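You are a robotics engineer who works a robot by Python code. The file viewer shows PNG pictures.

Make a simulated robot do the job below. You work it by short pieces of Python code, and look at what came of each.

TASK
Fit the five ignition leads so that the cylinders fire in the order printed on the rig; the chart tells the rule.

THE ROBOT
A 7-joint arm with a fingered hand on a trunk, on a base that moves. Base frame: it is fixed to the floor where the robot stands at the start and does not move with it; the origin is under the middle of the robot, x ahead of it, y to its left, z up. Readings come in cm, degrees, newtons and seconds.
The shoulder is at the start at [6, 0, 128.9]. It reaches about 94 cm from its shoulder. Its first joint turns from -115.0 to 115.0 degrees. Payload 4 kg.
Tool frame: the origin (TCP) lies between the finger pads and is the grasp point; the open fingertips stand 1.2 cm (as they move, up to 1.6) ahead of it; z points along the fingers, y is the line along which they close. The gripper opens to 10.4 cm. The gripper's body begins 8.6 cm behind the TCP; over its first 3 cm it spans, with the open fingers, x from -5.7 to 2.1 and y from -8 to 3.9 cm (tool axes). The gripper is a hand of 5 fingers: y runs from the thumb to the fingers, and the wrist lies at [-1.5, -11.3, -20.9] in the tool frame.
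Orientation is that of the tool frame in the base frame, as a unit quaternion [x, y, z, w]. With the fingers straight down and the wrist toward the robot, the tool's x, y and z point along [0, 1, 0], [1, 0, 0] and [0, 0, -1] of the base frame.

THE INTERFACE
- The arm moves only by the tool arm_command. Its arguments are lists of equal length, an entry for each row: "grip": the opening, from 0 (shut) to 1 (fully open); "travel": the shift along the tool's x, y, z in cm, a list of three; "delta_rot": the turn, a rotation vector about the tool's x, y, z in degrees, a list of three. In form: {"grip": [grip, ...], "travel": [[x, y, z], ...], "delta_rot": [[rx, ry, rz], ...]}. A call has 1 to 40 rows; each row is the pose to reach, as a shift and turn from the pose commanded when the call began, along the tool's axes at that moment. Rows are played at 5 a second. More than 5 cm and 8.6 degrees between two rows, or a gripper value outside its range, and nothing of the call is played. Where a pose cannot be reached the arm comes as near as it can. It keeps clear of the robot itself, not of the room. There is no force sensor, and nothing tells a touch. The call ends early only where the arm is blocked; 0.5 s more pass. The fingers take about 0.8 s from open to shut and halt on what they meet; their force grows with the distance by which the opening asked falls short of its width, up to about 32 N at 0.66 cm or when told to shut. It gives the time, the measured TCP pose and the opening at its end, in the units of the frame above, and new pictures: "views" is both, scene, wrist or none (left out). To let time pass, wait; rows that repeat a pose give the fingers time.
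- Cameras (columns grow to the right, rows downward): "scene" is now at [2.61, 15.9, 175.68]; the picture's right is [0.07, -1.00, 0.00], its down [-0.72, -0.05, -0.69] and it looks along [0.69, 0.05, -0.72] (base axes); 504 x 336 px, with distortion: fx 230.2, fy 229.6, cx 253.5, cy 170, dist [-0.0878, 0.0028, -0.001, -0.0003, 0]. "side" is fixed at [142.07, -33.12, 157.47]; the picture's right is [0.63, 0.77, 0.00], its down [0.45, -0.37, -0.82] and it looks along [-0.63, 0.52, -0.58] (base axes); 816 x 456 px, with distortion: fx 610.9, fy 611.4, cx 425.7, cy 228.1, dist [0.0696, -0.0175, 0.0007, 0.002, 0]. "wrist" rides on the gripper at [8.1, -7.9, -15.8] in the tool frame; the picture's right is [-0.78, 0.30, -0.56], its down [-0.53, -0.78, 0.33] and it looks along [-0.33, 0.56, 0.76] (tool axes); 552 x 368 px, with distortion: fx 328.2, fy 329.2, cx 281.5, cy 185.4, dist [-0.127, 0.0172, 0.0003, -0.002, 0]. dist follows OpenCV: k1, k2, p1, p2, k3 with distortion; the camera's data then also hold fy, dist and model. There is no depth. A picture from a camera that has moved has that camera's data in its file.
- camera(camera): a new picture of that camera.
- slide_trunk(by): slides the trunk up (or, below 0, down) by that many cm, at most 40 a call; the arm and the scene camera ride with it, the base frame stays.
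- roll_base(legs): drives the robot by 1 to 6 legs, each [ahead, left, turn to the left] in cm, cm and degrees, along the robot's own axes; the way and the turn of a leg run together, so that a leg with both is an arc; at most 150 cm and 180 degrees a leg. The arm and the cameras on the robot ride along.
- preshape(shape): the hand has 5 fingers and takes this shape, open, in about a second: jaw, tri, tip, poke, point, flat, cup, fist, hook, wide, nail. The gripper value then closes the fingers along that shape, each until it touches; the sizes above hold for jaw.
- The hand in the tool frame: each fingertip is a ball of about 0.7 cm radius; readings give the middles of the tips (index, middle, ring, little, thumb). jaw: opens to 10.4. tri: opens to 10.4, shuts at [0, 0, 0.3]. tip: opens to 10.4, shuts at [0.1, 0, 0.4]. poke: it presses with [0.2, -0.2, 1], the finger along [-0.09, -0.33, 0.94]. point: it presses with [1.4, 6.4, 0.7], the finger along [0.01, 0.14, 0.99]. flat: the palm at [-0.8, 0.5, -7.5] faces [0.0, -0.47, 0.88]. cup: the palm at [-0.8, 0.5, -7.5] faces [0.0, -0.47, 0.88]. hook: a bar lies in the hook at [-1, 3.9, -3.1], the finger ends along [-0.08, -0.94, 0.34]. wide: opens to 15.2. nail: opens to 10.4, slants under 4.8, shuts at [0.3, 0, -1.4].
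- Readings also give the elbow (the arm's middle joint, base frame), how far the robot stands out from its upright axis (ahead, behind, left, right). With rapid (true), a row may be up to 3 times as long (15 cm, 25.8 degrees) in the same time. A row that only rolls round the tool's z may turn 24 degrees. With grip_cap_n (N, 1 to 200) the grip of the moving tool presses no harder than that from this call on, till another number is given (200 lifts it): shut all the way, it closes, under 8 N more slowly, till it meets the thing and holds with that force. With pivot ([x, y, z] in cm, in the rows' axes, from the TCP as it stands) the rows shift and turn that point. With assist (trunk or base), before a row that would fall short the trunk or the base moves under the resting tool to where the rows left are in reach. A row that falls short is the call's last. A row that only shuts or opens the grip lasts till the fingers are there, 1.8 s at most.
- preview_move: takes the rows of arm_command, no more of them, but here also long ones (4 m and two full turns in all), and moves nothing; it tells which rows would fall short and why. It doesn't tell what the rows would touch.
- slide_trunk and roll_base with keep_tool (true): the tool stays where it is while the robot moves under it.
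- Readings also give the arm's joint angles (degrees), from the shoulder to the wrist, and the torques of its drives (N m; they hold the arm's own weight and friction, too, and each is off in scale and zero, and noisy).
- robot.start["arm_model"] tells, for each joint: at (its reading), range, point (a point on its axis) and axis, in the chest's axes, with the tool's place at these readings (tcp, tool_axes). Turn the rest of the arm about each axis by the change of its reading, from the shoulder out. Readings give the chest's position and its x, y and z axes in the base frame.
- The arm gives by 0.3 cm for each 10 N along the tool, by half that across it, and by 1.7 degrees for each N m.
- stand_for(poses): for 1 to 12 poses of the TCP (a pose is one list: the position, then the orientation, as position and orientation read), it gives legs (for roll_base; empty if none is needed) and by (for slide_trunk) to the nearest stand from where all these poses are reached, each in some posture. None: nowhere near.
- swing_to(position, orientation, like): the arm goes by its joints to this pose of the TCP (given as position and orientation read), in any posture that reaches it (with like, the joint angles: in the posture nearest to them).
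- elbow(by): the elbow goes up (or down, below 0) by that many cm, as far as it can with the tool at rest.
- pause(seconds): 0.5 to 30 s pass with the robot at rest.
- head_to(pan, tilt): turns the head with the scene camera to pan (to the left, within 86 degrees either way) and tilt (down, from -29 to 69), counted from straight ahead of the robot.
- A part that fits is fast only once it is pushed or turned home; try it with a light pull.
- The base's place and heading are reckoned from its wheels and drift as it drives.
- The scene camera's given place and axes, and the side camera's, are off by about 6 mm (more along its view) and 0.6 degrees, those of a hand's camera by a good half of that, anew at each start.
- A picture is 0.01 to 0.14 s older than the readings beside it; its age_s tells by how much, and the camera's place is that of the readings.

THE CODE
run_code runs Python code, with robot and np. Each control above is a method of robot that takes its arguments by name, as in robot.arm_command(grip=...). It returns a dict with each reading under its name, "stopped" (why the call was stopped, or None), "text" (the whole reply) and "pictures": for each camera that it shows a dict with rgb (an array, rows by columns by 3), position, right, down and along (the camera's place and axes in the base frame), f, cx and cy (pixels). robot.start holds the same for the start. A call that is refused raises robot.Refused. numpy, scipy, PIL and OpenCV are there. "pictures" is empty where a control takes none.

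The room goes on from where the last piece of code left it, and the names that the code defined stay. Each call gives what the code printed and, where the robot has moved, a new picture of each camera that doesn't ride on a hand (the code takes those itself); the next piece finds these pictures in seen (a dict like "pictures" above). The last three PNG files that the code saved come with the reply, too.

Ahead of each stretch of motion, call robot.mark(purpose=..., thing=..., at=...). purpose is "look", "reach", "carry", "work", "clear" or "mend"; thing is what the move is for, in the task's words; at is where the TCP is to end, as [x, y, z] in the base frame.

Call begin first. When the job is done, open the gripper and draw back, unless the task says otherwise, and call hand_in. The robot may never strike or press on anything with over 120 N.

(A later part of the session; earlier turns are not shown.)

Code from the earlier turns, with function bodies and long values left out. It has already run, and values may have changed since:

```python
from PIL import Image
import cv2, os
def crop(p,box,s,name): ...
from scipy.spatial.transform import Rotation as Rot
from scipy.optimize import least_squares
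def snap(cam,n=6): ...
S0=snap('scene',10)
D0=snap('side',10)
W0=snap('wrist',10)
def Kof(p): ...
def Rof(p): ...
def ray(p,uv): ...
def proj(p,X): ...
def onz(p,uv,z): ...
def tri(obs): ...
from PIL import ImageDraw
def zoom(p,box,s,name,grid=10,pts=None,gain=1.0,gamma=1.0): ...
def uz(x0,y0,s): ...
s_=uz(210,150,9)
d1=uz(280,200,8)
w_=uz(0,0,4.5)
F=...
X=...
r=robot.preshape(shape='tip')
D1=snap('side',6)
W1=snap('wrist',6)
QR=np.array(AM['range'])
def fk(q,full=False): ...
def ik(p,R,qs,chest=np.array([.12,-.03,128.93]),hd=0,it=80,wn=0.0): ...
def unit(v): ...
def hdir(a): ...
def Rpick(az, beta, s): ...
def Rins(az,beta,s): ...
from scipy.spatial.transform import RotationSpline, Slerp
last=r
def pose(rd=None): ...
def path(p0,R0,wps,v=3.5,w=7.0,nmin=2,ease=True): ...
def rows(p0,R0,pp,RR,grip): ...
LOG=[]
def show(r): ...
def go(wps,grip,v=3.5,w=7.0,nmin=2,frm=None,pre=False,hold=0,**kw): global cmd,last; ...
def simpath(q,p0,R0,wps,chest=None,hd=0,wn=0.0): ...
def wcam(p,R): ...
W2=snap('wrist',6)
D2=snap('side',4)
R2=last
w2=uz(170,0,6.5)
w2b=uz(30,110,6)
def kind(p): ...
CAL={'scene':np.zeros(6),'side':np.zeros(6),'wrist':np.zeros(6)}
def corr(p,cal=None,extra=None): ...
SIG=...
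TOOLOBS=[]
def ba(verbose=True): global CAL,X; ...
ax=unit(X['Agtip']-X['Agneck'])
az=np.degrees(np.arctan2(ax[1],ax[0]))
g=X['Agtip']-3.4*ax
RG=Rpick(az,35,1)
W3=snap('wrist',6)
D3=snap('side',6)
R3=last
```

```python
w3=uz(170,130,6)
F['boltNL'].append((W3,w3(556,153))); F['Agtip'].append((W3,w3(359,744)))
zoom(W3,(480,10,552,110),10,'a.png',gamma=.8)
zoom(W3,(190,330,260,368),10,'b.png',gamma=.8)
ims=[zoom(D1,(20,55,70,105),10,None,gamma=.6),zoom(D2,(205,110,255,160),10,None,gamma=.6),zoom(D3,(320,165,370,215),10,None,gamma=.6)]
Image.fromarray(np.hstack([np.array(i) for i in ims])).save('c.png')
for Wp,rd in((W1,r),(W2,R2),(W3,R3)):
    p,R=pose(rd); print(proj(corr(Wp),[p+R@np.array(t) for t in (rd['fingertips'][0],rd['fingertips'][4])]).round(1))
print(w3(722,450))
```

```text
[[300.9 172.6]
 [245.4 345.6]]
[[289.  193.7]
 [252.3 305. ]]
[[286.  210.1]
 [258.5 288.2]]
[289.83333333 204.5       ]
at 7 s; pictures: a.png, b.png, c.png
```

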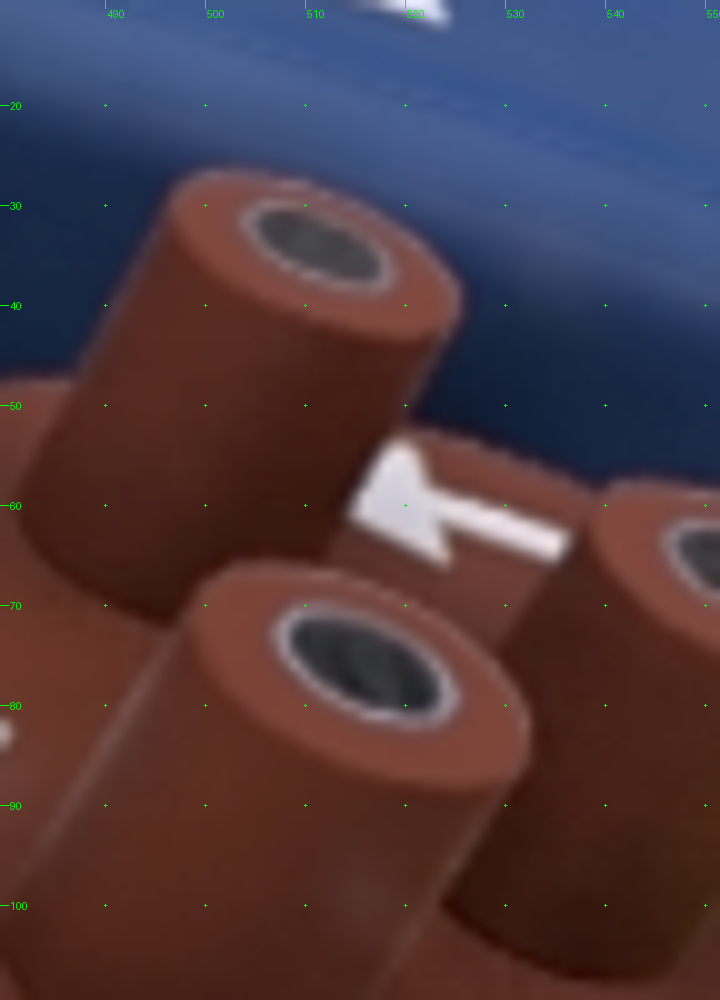

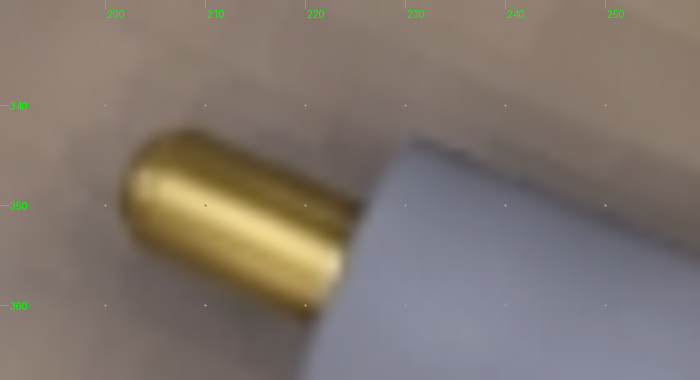

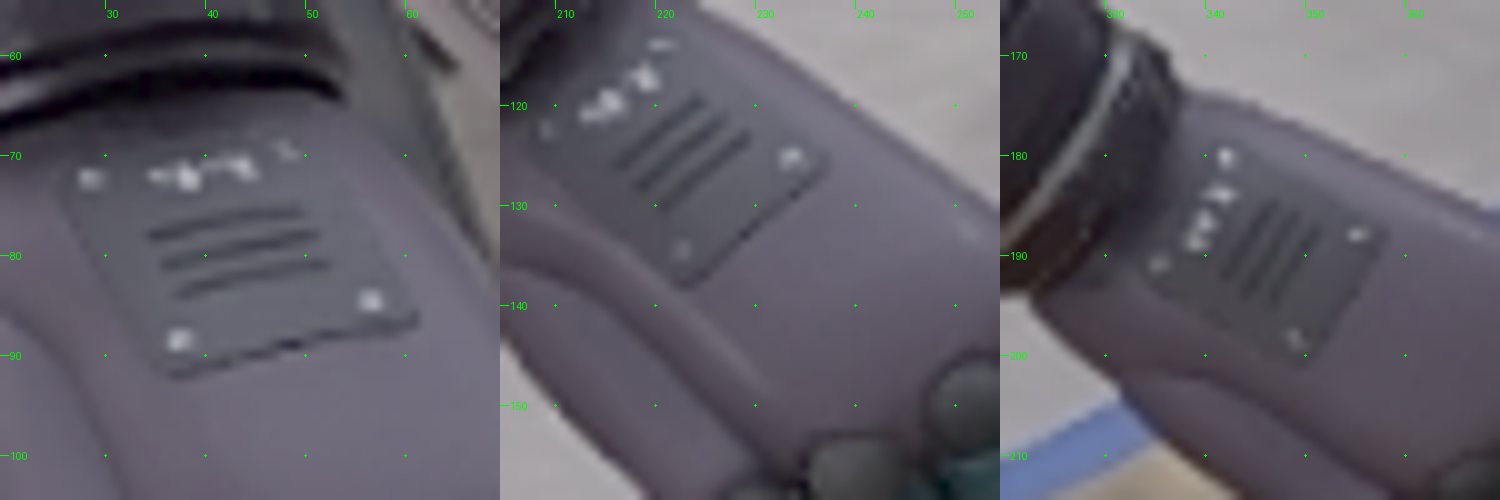

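```python
R1=r
F['t4'].append((W3,uz(480,10,10)(317,246))); F['t2'].append((W3,uz(480,10,10)(365,666)))
F['Bgtip'].append((W3,uz(190,330,10)(126,172)))
TOOLOBS=[]
for Wp,rd,a,b in ((W1,R1,(301.5,166),(243.5,341)),(W2,R2,(295.3,188.7),(256.4,298.7)),(W3,R3,(289.8,204.5),(262.5,277.5))):
    p,R=pose(rd)
    TOOLOBS.append((Wp,p+R@np.array(rd['fingertips'][0]),np.array(a),3.0)); TOOLOBS.append((Wp,p+R@np.array(rd['fingertips'][4]),np.array(b),4.0))
HP={0:[],1:[],2:[],3:[]}
for Dp,rd,u,off,pts in ((D1,R1,uz(20,55,10),0,[(91,179),(286,151),(179,341),(371,300)]),(D2,R2,uz(205,110,10),500,[(548,129),(662,45),(682,250),(792,156)]),(D3,R3,uz(320,165,10),1000,[(1159,263),(1226,156),(1294,337),(1358,234)])):
    for i,(a,b) in enumerate(pts): HP[i].append((Dp,rd,u(a-off,b)))
def intool(pic,rd):
    p,R=pose(rd); q=dict(pic); M=Rof(pic)@R; q.update(position=R.T@(pic['position']-p),right=M[0],down=M[1],along=M[2]); return q
for i in HP:
    F['h%d'%i]=[(intool(Dp,rd),uv) for Dp,rd,uv in HP[i]]
ba()
for p_,Xw,uv,sg in TOOLOBS: print((proj(corr(p_),Xw)-uv).round(1),end=' ')
```

```text
scene rms 0.16 {}
side rms 0.19 {'Ytip_r': [0.9, 0.2]}
wrist rms 0.16 {}
wrist rms 0.18 {}
wrist rms 0.12 {}
side rms 0.16 {}
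side rms 0.3 {}
side rms 0.17 {}
side rms 0.04 {}
side rms 0.37 {}
side rms 0.36 {}
side rms 0.13 {}
side rms 0.41 {}
side rms 0.26 {}
side rms 0.14 {}
side rms 0.43 {}
side rms 0.24 {}
{'scene': array([ 0.25,  0.25,  0.53,  0.36, -0.05, -0.3 ]), 'side': array([ 0.76,  0.25, -0.74, -0.31,  0.07, -0.16]), 'wrist': array([-0.15,  0.37, -0.38,  0.15, -0.21, -0.09])}
wrist sd [0.09 0.1  0.17 0.13 0.1  0.11]
w1 [79.69 29.76 92.44] [0.18 0.13 0.2 ]
w2 [80.85 21.34 92.44] [0.18 0.12 0.2 ]
w3 [82.01 12.91 92.44] [0.18 0.11 0.2 ]
w4 [83.16  4.49 92.44] [0.19 0.11 0.2 ]
coil [69.77  1.95 93.96] [0.17 0.11 0.19]
tY [64.4  15.31 93.51] [0.14 0.09 0.19]
tC [66.58 18.17 93.5 ] [0.14 0.09 0.18]
t2 [63.71 20.36 93.5 ] [0.14 0.09 0.18]
boltNR [65.21 -5.67 81.56] [0.17 0.11 0.22]
boltNL [59.87 34.8  81.56] [0.14 0.12 0.22]
Ytip_r [ 48.72 -23.95  81.09] [0.16 0.14 0.23]
Yneck_r [ 47.89 -18.07  81.04] [0.15 0.13 0.23]
Btip [ 55.15 -24.58  81.2 ] [0.17 0.14 0.24]
Bneck [ 53.66 -16.9   81.23] [0.16 0.12 0.24]
Atip [ 64.53 -21.6   81.18] [0.18 0.13 0.23]
Aneck [ 62.59 -13.98  81.19] [0.17 0.12 0.23]
Ytip_l [42.99 20.9  81.01] [0.12 0.1  0.23]
Yneck_l [43.81 14.99 81.06] [0.12 0.1  0.23]
Bgtip [45.06 29.67 81.01] [0.11 0.11 0.23]
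Bgneck [46.14 23.73 81.07] [0.12 0.11 0.23]
t4 [68.76 21.04 93.5 ] [0.15 0.1  0.18]
t3 [69.45 15.99 93.5 ] [0.15 0.1  0.19]
Agtip [51.16 31.95 81.02] [0.12 0.12 0.24]
Agneck [52.63 26.1  81.05] [0.14 0.12 0.24]
boltFR [90.   -2.42 81.56] [0.22 0.14 0.22]
h0 [ -2.61  -2.43 -13.32] [0.13 0.22 0.18]
h1 [ -0.13  -2.53 -13.15] [0.13 0.23 0.18]
h2 [ -2.6    0.12 -11.71] [0.13 0.22 0.18]
h3 [ -0.16   0.16 -11.73] [0.13 0.22 0.18]
[1.5 1.9] [ 5.2 -2.7] [-4.1 -0. ] [-1.1 -0.5] [-1.4  0.3] [-1.1  4.2]
at 7 s; pictures: none, as the robot has not moved
```

```python
c=corr(intool(D1,R1))
for nm,uv in dict(litO=(38.5,148.5),litI=(50,147),ringO=(55,154),midO=(71.5,155),midI=(83,152),litMCP=(26,120)).items():
    d=ray(c,uv); out=[]
    for y in (3,4,5):
        P_=c['position']+d*(y-c['position'][1])/d[1]; out.append((P_.round(1).tolist(),round(-P_[2]*np.cos(np.radians(35))+P_[0]*np.sin(np.radians(35)),2)))
    print(nm,out)
zoom(D2,(215,135,295,195),14,'a.png',gamma=.6)
```

```text
litO [([-5.6, 3.0, -4.4], np.float64(0.38)), ([-5.6, 4.0, -4.8], np.float64(0.69)), ([-5.7, 5.0, -5.2], np.float64(1.0))]
litI [([-4.2, 3.0, -4.1], np.float64(1.01)), ([-4.2, 4.0, -4.6], np.float64(1.31)), ([-4.3, 5.0, -5.0], np.float64(1.62))]
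ringO [([-3.9, 3.0, -2.9], np.float64(0.15)), ([-4.0, 4.0, -3.4], np.float64(0.46)), ([-4.1, 5.0, -3.8], np.float64(0.78))]
midO [([-2.0, 3.0, -2.1], np.float64(0.6)), ([-2.1, 4.0, -2.6], np.float64(0.91)), ([-2.2, 5.0, -3.0], np.float64(1.21))]
midI [([-0.4, 3.0, -2.1], np.float64(1.48)), ([-0.5, 4.0, -2.5], np.float64(1.78)), ([-0.7, 5.0, -3.0], np.float64(2.08))]
litMCP [([-5.6, 3.0, -8.8], np.float64(4.0)), ([-5.7, 4.0, -9.2], np.float64(4.27)), ([-5.8, 5.0, -9.6], np.float64(4.54))]
at 7 s; pictures: a.png
```

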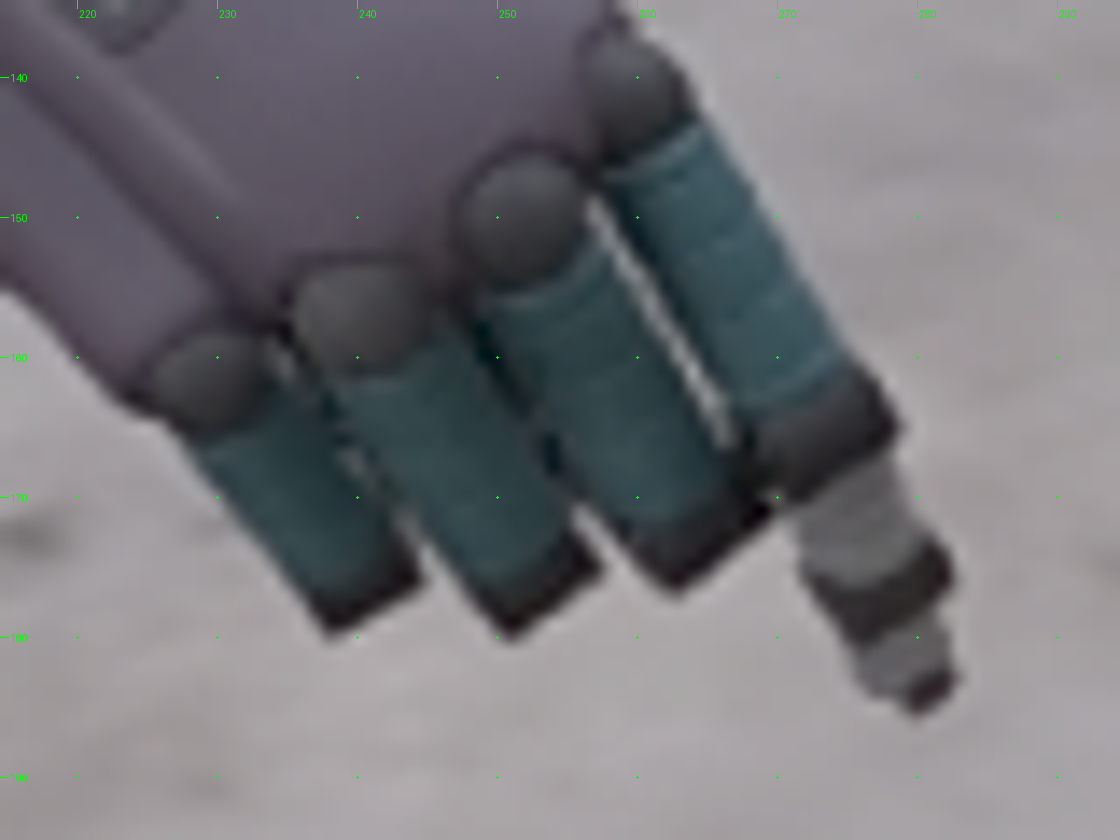

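```python
ax=unit(X['Agtip']-X['Agneck']); az=np.degrees(np.arctan2(ax[1],ax[0])); g=X['Agtip']-3.4*ax; g[2]=81.1
RG=Rpick(az,38,1); pg=g-RG@np.array([0.05,0,.35]); print(pg)
go([(pg,RG)],.34,v=1.5)
W4=snap('wrist',6); R4=last
zoom(W4,(190,150,370,330),6,'b.png',grid=10,gamma=.8)
```

```text
[52.0504311  28.40275636 81.34502069]
t 8.5 pos [51.93, 28.43, 81.48] w 3.64 stopped None 
 q [-12.1, 85.1, 6.0, 86.8, -41.6, -40.9, 53.3] tq [1.08, -14.62, 1.5, -1.3, -0.04, -0.79, -0.06] 
 tips [-0.04, 2.4, 0.39] [-0.1, -2.47, 0.3] elbow [40.23, 7.48, 131.73] chest [0.26, 0.21, 128.63]
 err [-0.12  0.03  0.13] [-0.18  0.07 -0.09]
at 9 s; pictures: scene, side, b.png
```

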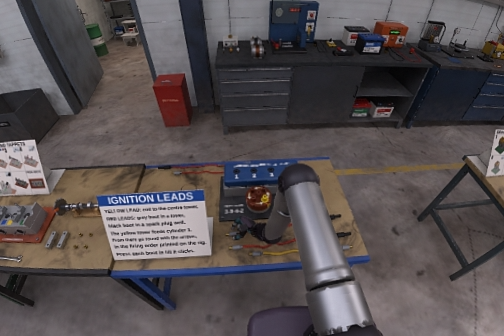

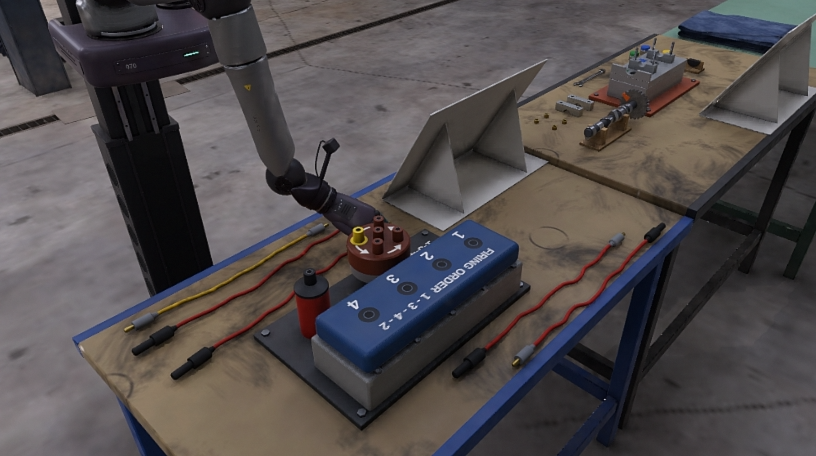

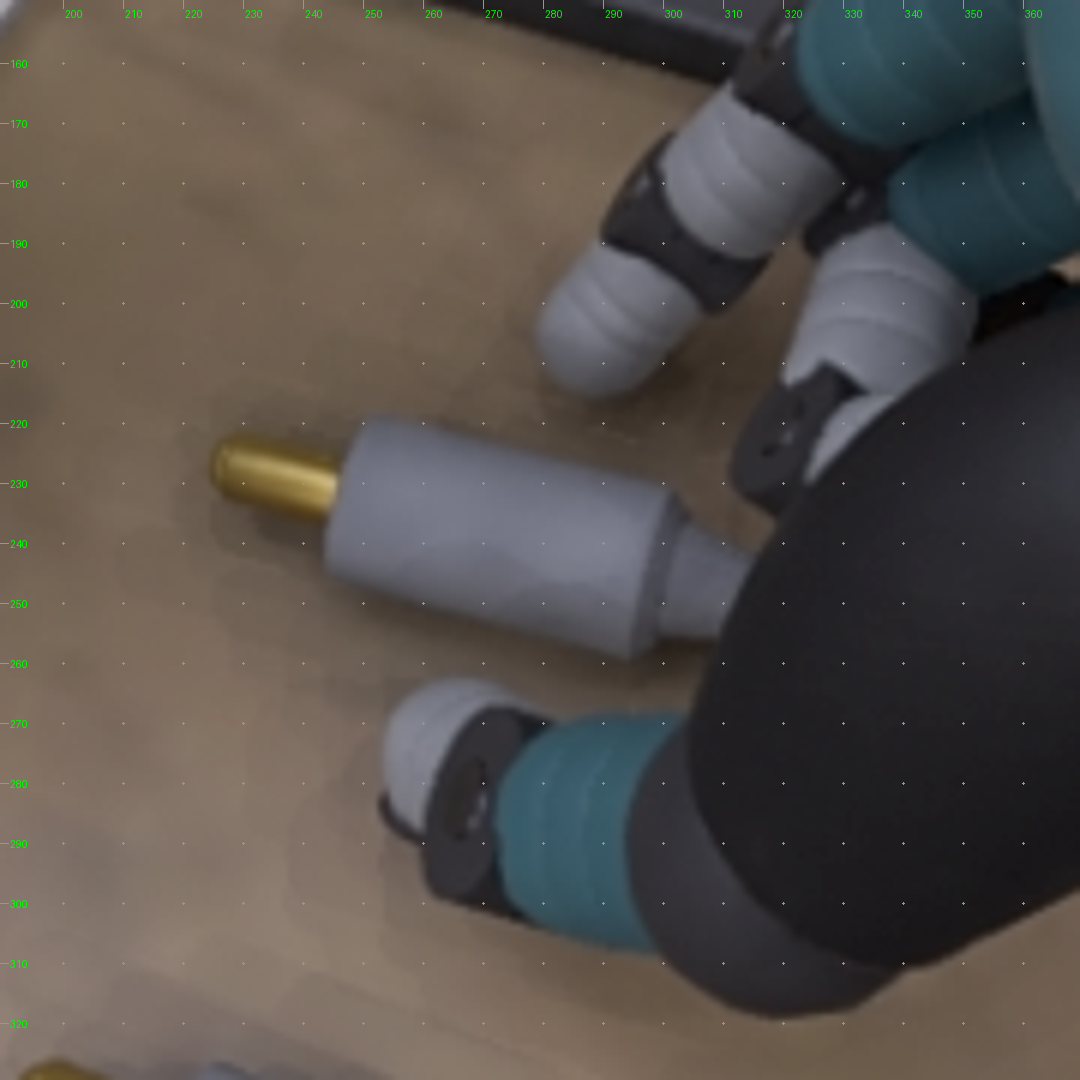

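```python
# keep the chain of commanded poses: the readings carry about 0.07 cm of noise
tg=[(np.array([49,6,102.]),Rpick(98,21,1)),(np.array([52.2765502,28.48232692,85.50884748]),Rpick(104.26029482,35,1)),(pg,RG)]
ms=[pose(R1),pose(R2),pose(R3),pose(R4)]
pc,Rc=np.array([42.68,-19.76,111.45]),pose(R1)[1]; res=[(ms[0][0]-pc,np.zeros(3))]
for k in range(3):
    pm,Rm=ms[k]; pc,Rc=pc+Rc@Rm.T@(tg[k][0]-pm),Rc@Rm.T@tg[k][1]
    res.append((ms[k+1][0]-pc,np.degrees(Rot.from_matrix(ms[k+1][1]@Rc.T).as_rotvec())))
print(np.array(res).reshape(-1,6).round(2))
m=np.array(res).mean(0); cmd=(pc+m[0],Rot.from_rotvec(np.radians(m[1])).as_matrix()@Rc); print(cmd[0])
def go(wps,grip,v=3.5,w=7.0,nmin=2,pre=False,hold=0,**kw):
    global last,cmd
    p0,R0=cmd
    pp,RR=path(p0,R0,wps,v,w,nmin)
    a=rows(p0,R0,pp,RR,grip)
    for k in a: a[k]+= [a[k][-1]]*hold
    if pre:
        print(len(pp),'rows:',robot.preview_move(**a)['text']); return pp,RR
    r=robot.arm_command(**a,**kw); last=r; cmd=(pp[-1],RR[-1]); r['cmd']=cmd; LOG.append(r); show(r)
    p,R=pose(); print(' err',(p-pp[-1]).round(2),np.degrees(Rot.from_matrix(R@RR[-1].T).as_rotvec()).round(2))
    if r['stopped']: print(r['text'])
    return r
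def grip(gv,**kw): return go([cmd],gv,nmin=1,**kw)
grip(0)
W5=snap('wrist',6); R5=last
zoom(W5,(190,150,370,330),6,'b.png',grid=10,gamma=.8)
```

```text
[[ 0.    0.    0.    0.    0.    0.  ]
 [ 0.07  0.22  0.07  0.06  0.02 -0.08]
 [ 0.02  0.14  0.02  0.01 -0.14 -0.08]
 [-0.09  0.17  0.16 -0.17 -0.07 -0.17]]
[52.02018209 28.39392198 81.38520695]
t 10.6 pos [51.93, 28.43, 81.49] w 1.13 stopped None 
 q [-12.1, 85.2, 6.0, 86.7, -41.7, -40.9, 53.3] tq [1.4, -14.67, 0.93, -0.96, -0.01, -0.33, -0.12] 
 tips [0.08, 1.06, 0.29] [0.04, -1.18, 0.21] elbow [40.23, 7.48, 131.73] chest [0.23, 0.21, 128.64]
 err [-0.09  0.04  0.1 ] [-0.15 -0.02 -0.09]
at 11 s; pictures: scene, side, b.png
```

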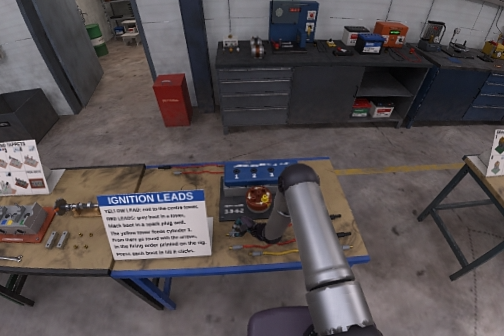

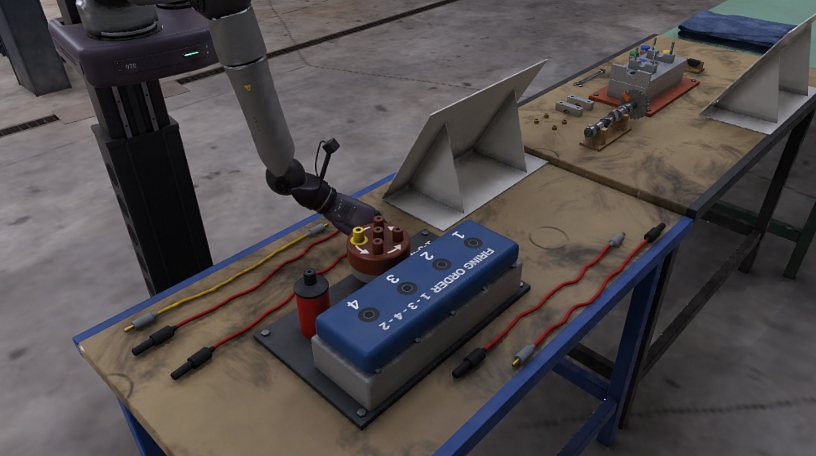

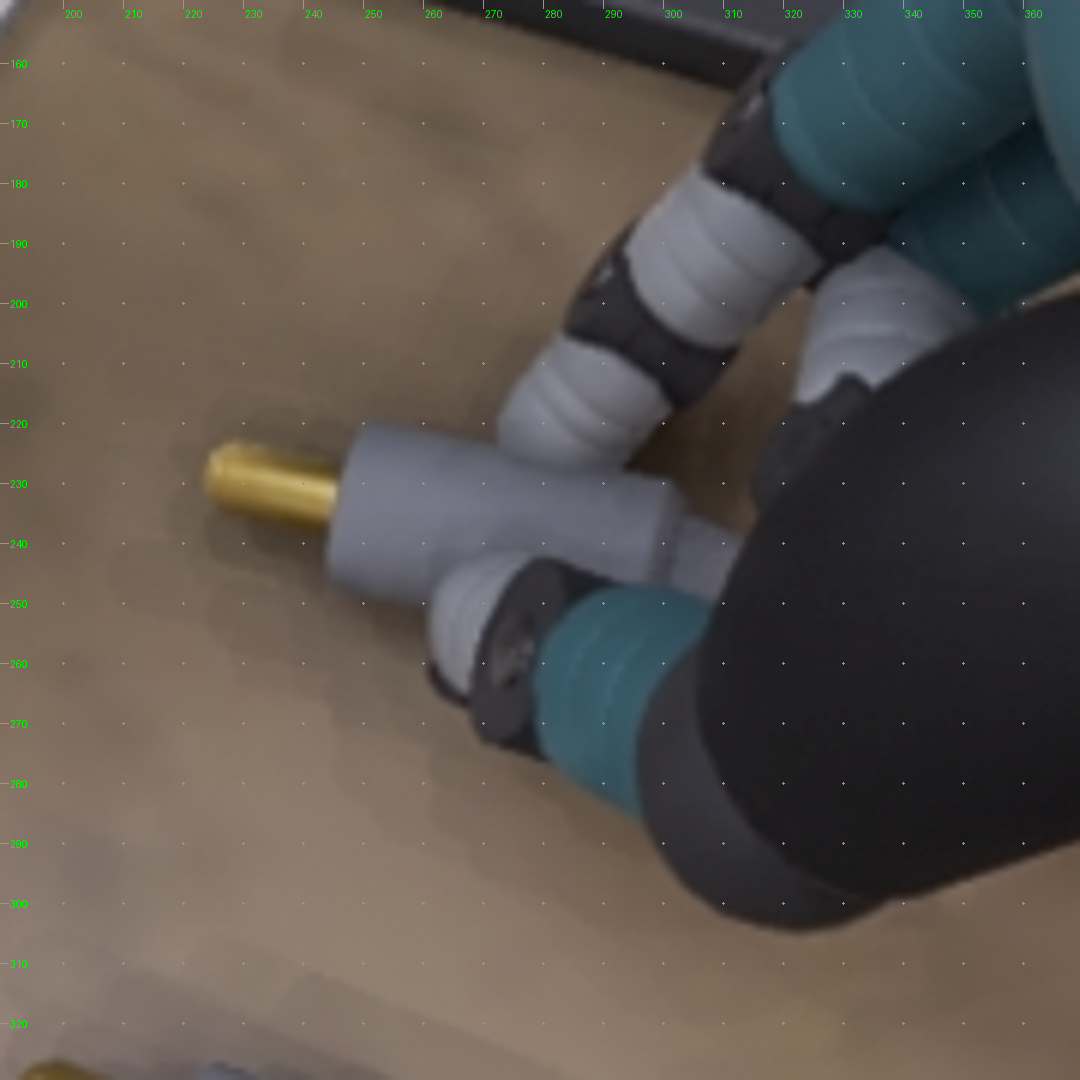

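```python
# hand as balls in the tool frame: x,y,z,r
HB=np.array([[0,1.6,.35,.75],[0,-1.6,.3,.8],[.3,2.6,-1.2,.85],[.7,3.4,-3.6,.95],[1,2.8,-8,1.2],[0,-2.6,-1.5,1.0],[0,-3,-4.5,1.4],[.2,-3.3,-7.5,2.0],
 [-1.3,3.3,-3.3,.9],[-3.2,3.3,-4.1,.9],[-4.9,3.2,-5.4,.85],[-1,.7,-3,.85],[-2.8,.6,-3.7,.85],[-4.1,.6,-4.7,.8],[-4.6,2,-9,1.3],[-2,2.4,-8.3,1.3],
 [-1.6,-2,-10.5,3.8],[-1.5,-5,-13.5,3.8],[-1.5,-8,-16.6,4.0],[-1.5,-11.3,-20.9,4.6],[8.6,-8.4,-16.5,2.1],[5,-8,-16.5,.7]])
HN=['itip','ttip','idip','ipip','imcp','tip1','tmid','tbase','mpip','rpip','lpip','mdip','rdip','ldip','lmcp','mmcp','palm','heel','flange','wrist','cam','boom']
ex=unit([np.cos(np.radians(7.83)),np.sin(np.radians(7.83)),0]); ey=np.array([-ex[1],ex[0],0])
def sbox(P,c,hx,hy,z1):
    d=np.c_[np.abs((P-c)@ex)-hx,np.abs((P-c)@ey)-hy,P[:,2]-z1]; return np.linalg.norm(np.maximum(d,0),axis=1)+np.minimum(d.max(1),0)
def scyl(P,c,r,z1):
    d=np.c_[np.linalg.norm((P-c)[:,:2],axis=1)-r,P[:,2]-z1]; return np.linalg.norm(np.maximum(d,0),axis=1)+np.minimum(d.max(1),0)
FILLED=[]
def obst(P):
    wc=(X['w1']+X['w4'])/2
    o={'table':sbox(P,np.array([69,27,0]),32.5,55,80.2),'block':sbox(P,wc,6.5,18.6,X['w1'][2]),'cap':scyl(P,X['tC'],5.4,91.2),'coil':scyl(P,X['coil'],2.6,91.8),
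       'coilT':scyl(P,X['coil'],.95,X['coil'][2]+(5 if 'coil' in FILLED else 0)),'plate':sbox(P,np.array([75,16.2,0]),14,22,81.2)}
    u=(P-np.array([42,36.5,0]))@ex; v=(P-np.array([42,36.5,0]))@ey
    d=np.c_[np.maximum(-u,u-19),np.maximum(-v,v-42),np.maximum(P[:,2]-106.8,(P[:,2]-80.2)*.49-u*.87)]
    o['chart']=np.linalg.norm(np.maximum(d,0),axis=1)+np.minimum(d.max(1),0)
    for k in ('tY','t2','t3','t4','tC'): o[k]=scyl(P,X[k],.95,X[k][2]+(5 if k in FILLED else 0))
    for k in ('w1','w2','w3','w4'):
        if k in FILLED: o[k]=scyl(P,X[k],1,X[k][2]+5.5)
    return o
def check(wps,q=None,frm=None,chest=None,hd=0,lim=2.5,wn=.05,quiet=False):
    p0,R0=frm or cmd; pp,RR=path(p0,R0,wps); q=np.array(last['joint angles']) if q is None else q
    chest=np.array(last['chest position']) if chest is None else np.array(chest); best={}; me=0; mq=1e9
    for i,(p,R) in enumerate(zip(pp,RR)):
        q,e,pts=ik(p,R,q,chest,hd,it=16,wn=wn); me=max(me,e); mq=min(mq,np.minimum(q-QR[:,0],QR[:,1]-q).min())
        fa=np.array([pts[5]+(pts[3]-pts[5])*t for t in (.2,.4,.6,.8,1)])
        Pp=np.vstack([p+HB[:,:3]@R.T,fa]); rr=np.r_[HB[:,3],[4.5,4.7,5,5,6]]
        for k,d in obst(Pp).items():
            d=d-rr; j=d.argmin()
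            if d[j]<best.get(k,(1e9,))[0]: best[k]=(round(float(d[j]),1),(HN+['arm']*5)[j],i)
    if not quiet: print(len(pp),'rows q',q.round(0),'err',round(me,2),'margin',round(mq),'elbow',pts[3].round(0),{k:v for k,v in best.items() if v[0]<lim})
    return q
def mix(Ra,Rb,t): return Slerp([0,1],Rot.from_matrix([Ra,Rb]))(t).as_matrix()
for a in (-30,-15,0):
    RI=Rins(a,38,1); hv=X['t4']+[0,0,3.4+2.2]
    wps=[(cmd[0]+[0.3,-1,5],mix(cmd[1],RI,.05)),(np.array([57,24.5,98]),mix(cmd[1],RI,.55)),(hv+[-2,.5,1.5],mix(cmd[1],RI,.95)),(hv,RI)]
    check(wps,lim=6)
```

```text
17 rows q [-53.  75. -42.  89.  -3. -30. -15.] err 0.0 margin 48 elbow [ 26.  27. 138.] {'table': (1.4, 'ttip', 0), 'cap': (3.3, 'lpip', 2), 'plate': (3.4, 'lpip', 0), 't2': (4.0, 'lpip', 3), 't3': (5.3, 'ttip', 16), 't4': (4.7, 'ttip', 16), 'tC': (4.7, 'ttip', 16)}
18 rows q [-40.  69. -31.  90. -22. -42. -23.] err 0.0 margin 48 elbow [ 31.  21. 141.] {'table': (1.4, 'ttip', 0), 'cap': (3.3, 'lpip', 3), 'plate': (3.3, 'lpip', 0), 't2': (4.0, 'lpip', 4), 't3': (5.2, 'ttip', 17), 't4': (4.7, 'ttip', 17), 'tC': (4.8, 'ttip', 17)}
19 rows q [-27.  67. -22.  88. -44. -49. -26.] err 0.0 margin 48 elbow [ 35.  15. 142.] {'table': (1.4, 'ttip', 0), 'cap': (3.2, 'lpip', 3), 'plate': (3.3, 'lpip', 0), 't2': (3.8, 'lpip', 4), 't3': (5.2, 'ttip', 18), 't4': (4.7, 'ttip', 18), 'tC': (4.9, 'ttip', 18)}
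at 11 s; pictures: none, as the robot has not moved
```

```python
RI=Rins(-15,38,1); hv=X['t4']+[0,0,3.4+2.2]; Rs=cmd[1]
robot.mark(purpose='carry',thing='grey boot of the first red lead, to the tower for cylinder 4',at=(X['t4']+[0,0,2]).tolist())
go([(cmd[0]+[0.3,-1,5],mix(Rs,RI,.05)),(np.array([57,24.5,98]),mix(Rs,RI,.55))],0,v=3,w=6.5)
W6=snap('wrist',6); D6=snap('side',6); R6=last
zoom(W6,(190,150,370,330),5,'a.png',grid=10,gamma=.8)
zoom(D6,(200,100,480,340),4.5,'b.png',grid=10,gamma=.8)
```

```text
t 13.8 pos [56.96, 24.56, 98.1] w 1.09 stopped None 
 q [-34.6, 57.1, -16.6, 104.3, -28.7, -36.8, 13.4] tq [1.28, -14.12, -1.82, -2.41, 0.14, -0.74, -0.02] 
 tips [0.08, 1.06, 0.29] [0.41, -1.02, 0.07] elbow [30.01, 16.54, 148.07] chest [0.2, 0.2, 129.0]
 err [-0.04  0.06  0.1 ] [-0.01 -0.02 -0.05]
at 15 s; pictures: scene, side, a.png, b.png
```

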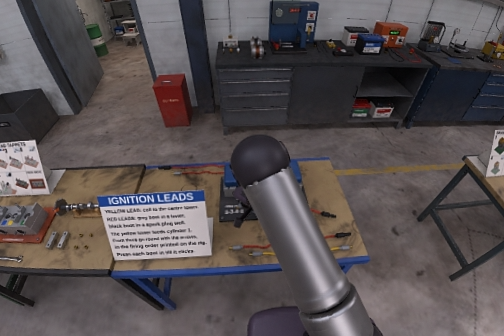

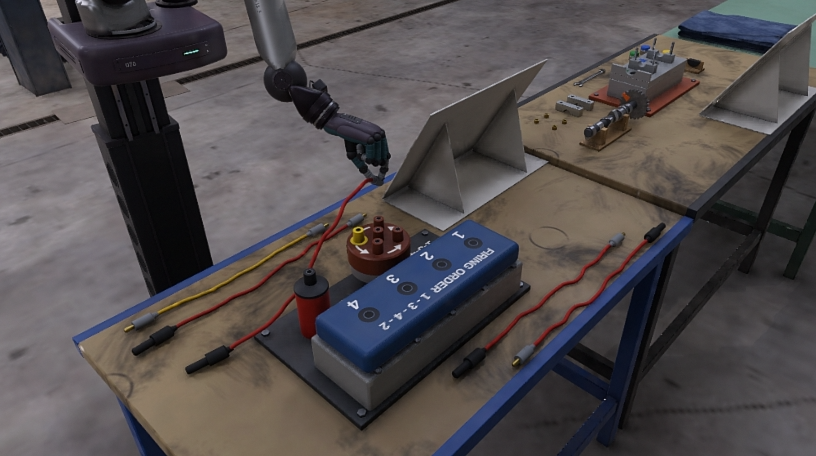

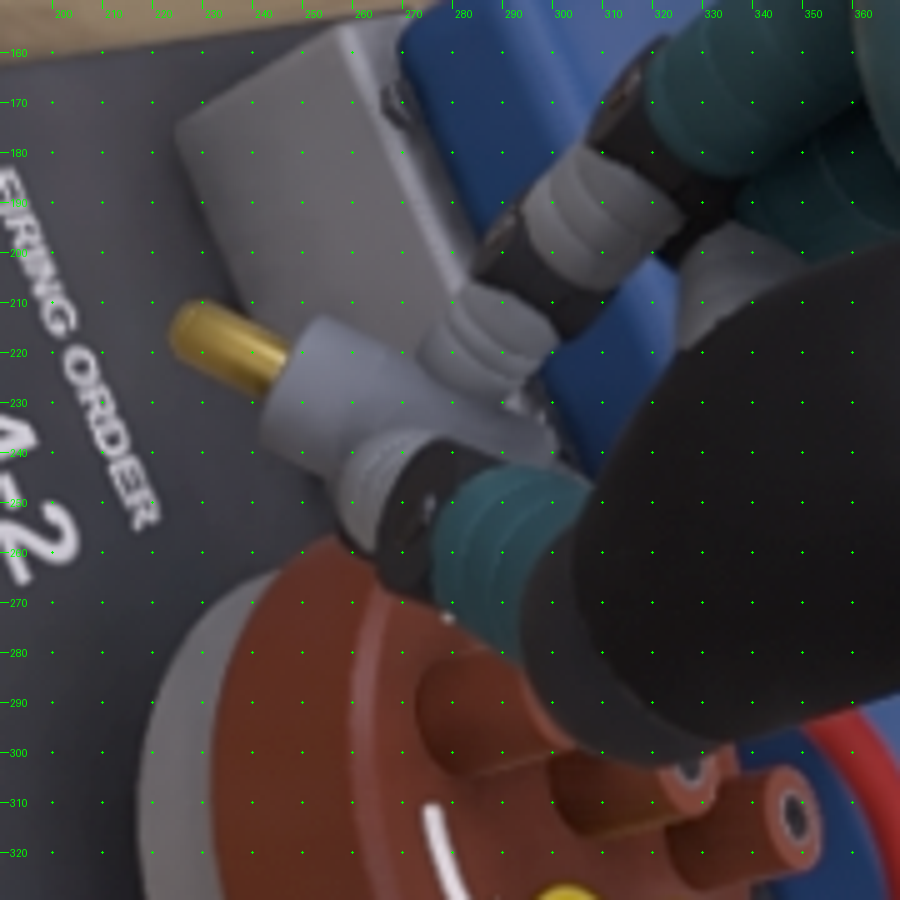

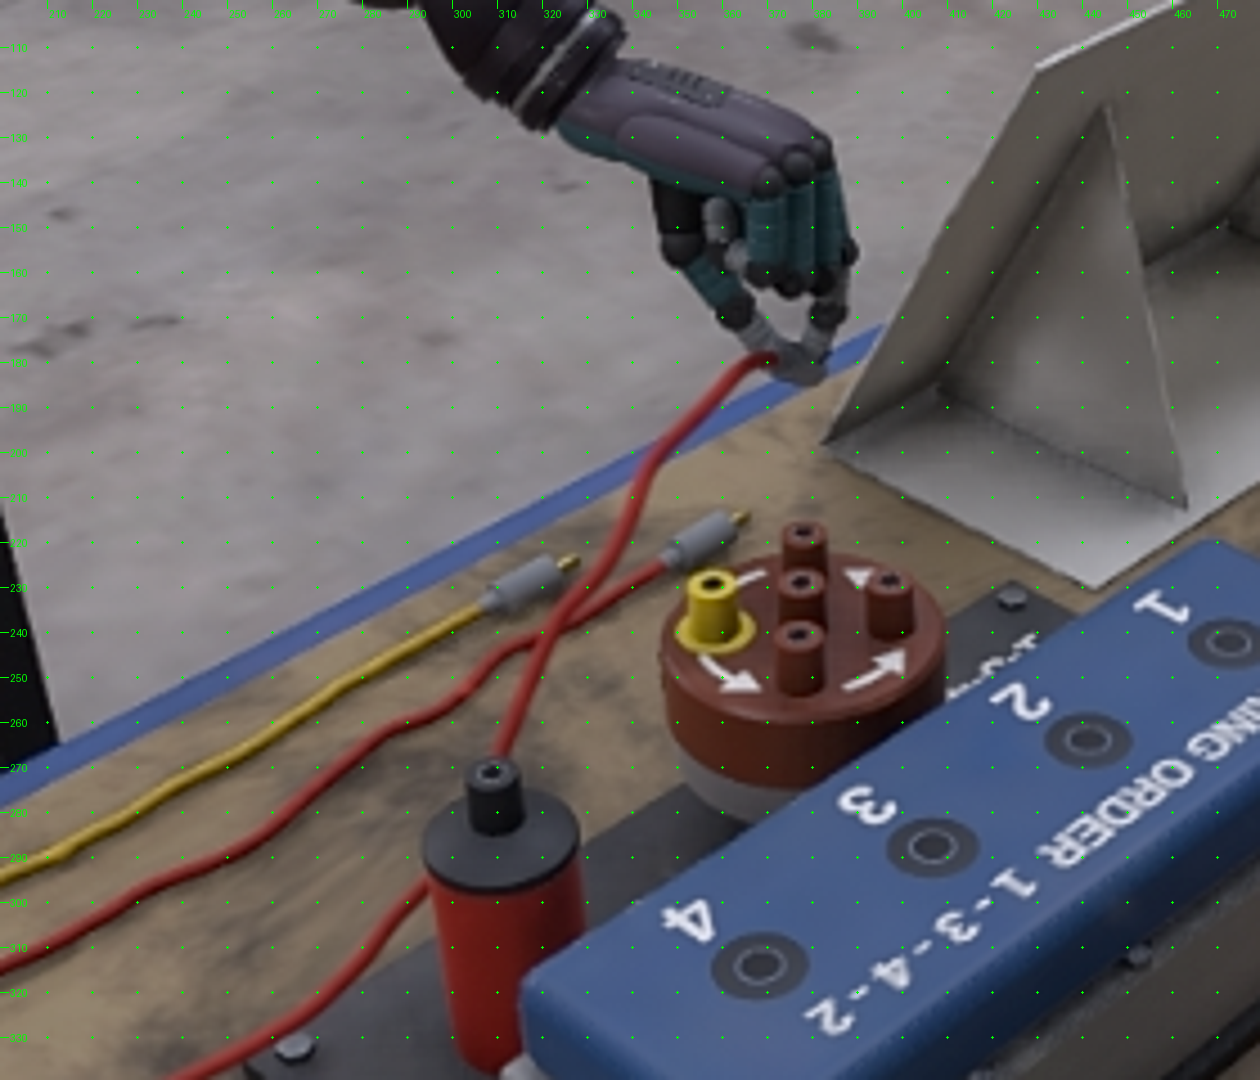

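```python
from scipy.ndimage import map_coordinates, gaussian_filter
PROF={'g':[[(0,.18),(.08,.27),(.25,.33),(1.55,.33)],[(1.55,.75),(1.62,.8),(4.72,.8),(4.8,.75)],[(4.8,.58),(5.95,.4)]],
      'b':[[(0,.42),(.12,.56),(.3,.62),(3.3,.62)],[(3.3,.92),(3.4,1.0),(6.7,1.0),(6.8,.92)],[(6.8,.58),(7.9,.4)]]}
TH=np.linspace(0,2*np.pi,48,endpoint=False)
def secpts(tip,ax,sec):
    # ax points from the rear to the tip
    u=unit(np.cross(ax,[.31,.57,.76] if abs(ax@np.array([.31,.57,.76]))<.9 else [1,0,0]));v=np.cross(ax,u)
    return np.vstack([tip-s*ax+r*(np.outer(np.cos(TH),u)+np.outer(np.sin(TH),v)) for s,r in sec])
def hulls(c,tip,ax,prof): return [cv2.convexHull(proj(c,secpts(tip,ax,sec)).astype(np.float32)).reshape(-1,2) for sec in prof]
def overlay(c,tip,ax,prof,s=8,pad=14,name=None,pts=None,box=None,gamma=.7,extra=None):
    H=hulls(c,tip,ax,prof); A=np.vstack(H+([proj(c,extra).reshape(-1,2)] if extra is not None else []))
    if box is None: box=(int(A[:,0].min()-pad),int(A[:,1].min()-pad),int(A[:,0].max()+pad),int(A[:,1].max()+pad))
    im=zoom(c,box,s,None,gamma=gamma); d=ImageDraw.Draw(im); T=lambda P:(np.array(P)-box[:2]+.5)*s
    for h in H: d.line([tuple(a) for a in T(np.vstack([h,h[:1]]))],fill=(255,255,0),width=1)
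    if pts is not None:
        for x,y in T(pts): d.ellipse([x-1.5,y-1.5,x+1.5,y+1.5],fill=(255,0,255))
    if extra is not None:
        for x,y in T(proj(c,extra).reshape(-1,2)): d.ellipse([x-2,y-2,x+2,y+2],outline=(0,255,255))
    if name: im.save(name)
    return im
def side_by(ims,name):
    h=max(i.height for i in ims); o=Image.new('RGB',(sum(i.width for i in ims),h)); x=0
    for i in ims: o.paste(i,(x,0)); x+=i.width
    o.save(name)
def edges(c,tip,ax,prof,rad,mask=None,step=1.5,thr=4):
    H=hulls(c,tip,ax,prof); img=c.setdefault('_g',gaussian_filter(np.sqrt(c['rgb'].astype(float)*255),(.5,.5,0))); out=[]
    for i,h in enumerate(H):
        cl=np.vstack([h,h[:1]]); L=np.r_[0,np.cumsum(np.linalg.norm(np.diff(cl,axis=0),axis=1))]; cen=h.mean(0)
        for t in np.arange(0,L[-1],step):
            j=min(np.searchsorted(L,t,'right')-1,len(h)-1); e=cl[j+1]-cl[j]
            if np.linalg.norm(e)<1e-6: continue
            e=unit(e); p=cl[j]+e*(t-L[j]); n=np.array([e[1],-e[0]]); n=n*np.sign(n@(p-cen))
            if any(cv2.pointPolygonTest(H[k],(float(p[0]),float(p[1])),True)>-1.0 for k in range(3) if k!=i): continue
            if i==2 and n@(proj(c,tip-8*ax)-proj(c,tip))/np.linalg.norm(proj(c,tip-8*ax)-proj(c,tip))>.6: continue
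            if mask is not None and any(cv2.pointPolygonTest(np.array(m,np.float32),(float(p[0]),float(p[1])),False)>0 for m in mask): continue
            ts=np.arange(-rad-.5,rad+.51,.25); Q=p+np.outer(ts,n)
            V=np.stack([map_coordinates(img[...,k],[Q[:,1],Q[:,0]],order=1,mode='nearest') for k in range(3)],1)
            G=np.linalg.norm(V[4:]-V[:-4],axis=1); tt=ts[2:-2]; Gw=G*np.exp(-.5*(tt/(1.5*rad))**2); m=Gw.argmax()
            if G[m]<thr or m in (0,len(G)-1): continue
            lo,hi=max(0,m-3),min(len(G),m+4); wv=np.maximum(G[lo:hi]-.6*G[m],0)
            out.append((i,p+n*(wv@tt[lo:hi]/wv.sum()),n))
    return out
def eres(c,tip,ax,prof,E):
    PP=[proj(c,secpts(tip,ax,sec)) for sec in prof]
    return np.array([n@p-(PP[i]@n).max() for i,p,n in E])
def fitboot(cams,tip,ax,prof,masks=None,prior=None,rads=(4,2.5,1.5,1.5),pts=(),verbose=True):
    masks=masks or [None]*len(cams); tip=np.array(tip,float); ax=unit(ax)
    for rad in rads:
        Es=[edges(c,tip,ax,prof,rad*(1 if kind(c)=='wrist' else .7),m,step=1.5 if kind(c)=='wrist' else 1) for c,m in zip(cams,masks)]
        u=unit(np.cross(ax,[.3,.5,.8]));v=np.cross(ax,u)
        un=lambda x:(tip+x[:3],unit(ax+x[3]*u+x[4]*v))
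        def f(x):
            t,a=un(x); r=[eres(c,t,a,prof,E)/.7 for c,E in zip(cams,Es) if E]
            r=[np.sign(e)*np.sqrt(np.log1p(e**2)) for e in r]
            for c,s,uv in pts: r.append((proj(c,t-s*a)-uv)/.5)
            if prior: r.append(np.array(prior(t,a)))
            return np.concatenate(r+[x*.01])
        s=least_squares(f,np.zeros(5),x_scale=[.1,.1,.1,.03,.03]); tip,ax=un(s.x)
    if verbose:
        sd=np.sqrt(np.diag(np.linalg.inv(s.jac.T@s.jac)))
        print('tip',tip.round(2),'ax',ax.round(3),'sd',sd[:3].round(2),np.degrees(sd[3:]).round(1),[(len(E),round(float(np.median(np.abs(eres(c,tip,ax,prof,E)))),2)) for c,E in zip(cams,Es) if E])
    return tip,ax,[np.array([e[1] for e in E]).reshape(-1,2) for E in Es]
cs=[corr(W4),corr(W2),corr(W3)]
mk=[[[(305,225),(340,225),(340,270),(305,270)]],None,[[(248,268),(262,262),(280,266),(310,266),(310,300),(248,300)]]]
t,a,E=fitboot(cs,X['Agtip'],unit(X['Agtip']-X['Agneck']),PROF['g'],mk)
side_by([overlay(c,t,a,PROF['g'],s=s,pts=e,pad=6) for c,e,s in zip(cs,E,(7,9,6))],'a.png')
```

```text
tip [51.48 31.82 80.6 ] ax [-0.123  0.971 -0.206] sd [0.03 0.04 0.08] [0.8 0.7] [(111, 0.42), (53, 0.41), (58, 0.45)]
at 15 s; pictures: a.png
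```

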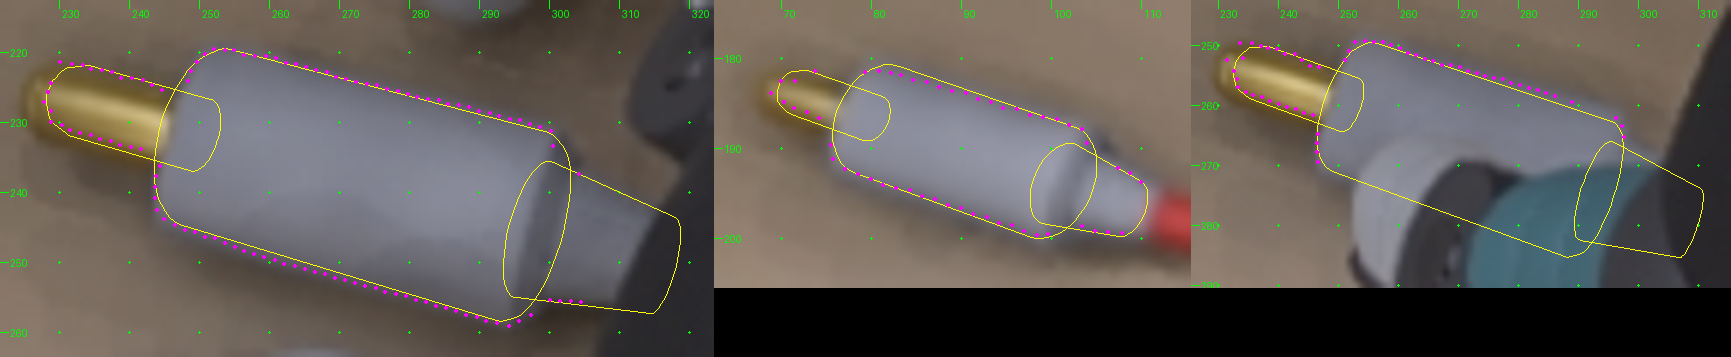

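```python
def feat(c,wl=1.0):
    a=gaussian_filter(c['rgb'].astype(float),(.5,.5,0))+6; s=a.sum(2,keepdims=True)
    return np.concatenate([a/s*400,np.log(s)*40*wl],2)
def edges(c,tip,ax,prof,rad,mask=None,step=1.5,thr=3):
    H=hulls(c,tip,ax,prof); img0=c.setdefault('_f',feat(c)); out=[]; grey=prof[0][-1][1]<.45
    for i,h in enumerate(H):
        img=img0*np.array([1,1,1,(.12 if i==0 else .8) if grey else 1.5])
        cl=np.vstack([h,h[:1]]); L=np.r_[0,np.cumsum(np.linalg.norm(np.diff(cl,axis=0),axis=1))]; cen=h.mean(0)
        for t in np.arange(0,L[-1],step):
            j=min(np.searchsorted(L,t,'right')-1,len(h)-1); e=cl[j+1]-cl[j]
            if np.linalg.norm(e)<1e-6: continue
            e=unit(e); p=cl[j]+e*(t-L[j]); n=np.array([e[1],-e[0]]); n=n*np.sign(n@(p-cen))
            if any(cv2.pointPolygonTest(H[k],(float(p[0]),float(p[1])),True)>-1.0 for k in range(3) if k!=i): continue
            if i==2 and n@unit(proj(c,tip-6*ax)-proj(c,tip))>.6: continue
            if mask is not None and any(cv2.pointPolygonTest(np.array(m,np.float32),(float(p[0]),float(p[1])),False)>0 for m in mask): continue
            ts=np.arange(-rad-.5,rad+.51,.25); Q=p+np.outer(ts,n)
            V=np.stack([map_coordinates(img[...,k],[Q[:,1],Q[:,0]],order=1,mode='nearest') for k in range(4)],1)
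            G=np.linalg.norm(V[4:]-V[:-4],axis=1); tt=ts[2:-2]; Gw=G*np.exp(-.5*(tt/(1.5*rad))**2); m=Gw.argmax()
            if G[m]<thr or m in (0,len(G)-1): continue
            lo,hi=max(0,m-3),min(len(G),m+4); wv=np.maximum(G[lo:hi]-.6*G[m],0)
            out.append((i,p+n*(wv@tt[lo:hi]/wv.sum()),n))
    return out
def gprof(Lp,rp,Lb,rb,Ln=5.97): return [[(0,rp*.5),(.07,rp*.8),(.22,rp),(Lp,rp)],[(Lp,rb-.05),(Lp+.06,rb),(Lb-.06,rb),(Lb,rb-.05)],[(Lb,.58),(Ln,.4)]]
cs=[corr(W4),corr(W2),corr(W3)]
x=np.r_[X['Agtip'],104.2,1.5,.35,4.8,.82]
for rad in (3,2,1.5,1.5):
    Es=[edges(c,x[:3],hdir(x[3]),gprof(*x[4:]),rad,m) for c,m in zip(cs,mk)]
    s=least_squares(lambda x:np.concatenate([eres(c,x[:3],hdir(x[3]),gprof(*x[4:]),E) for c,E in zip(cs,Es)]+[[(x[2]-81.03)/.05]]),x,loss='cauchy',f_scale=.5); x=s.x
print(x.round(3))
side_by([overlay(c,x[:3],hdir(x[3]),gprof(*x[4:]),s=s,pts=[e[1] for e in E],pad=6) for c,E,s in zip(cs,Es,(7,9,6))],'a.png')
zoom(D6,(355,160,395,195),25,'b.png',gamma=.7)
```

```text
[ 51.287  32.006  80.709 104.184   1.574   0.362   4.894   0.897]
at 15 s; pictures: a.png, b.png
```

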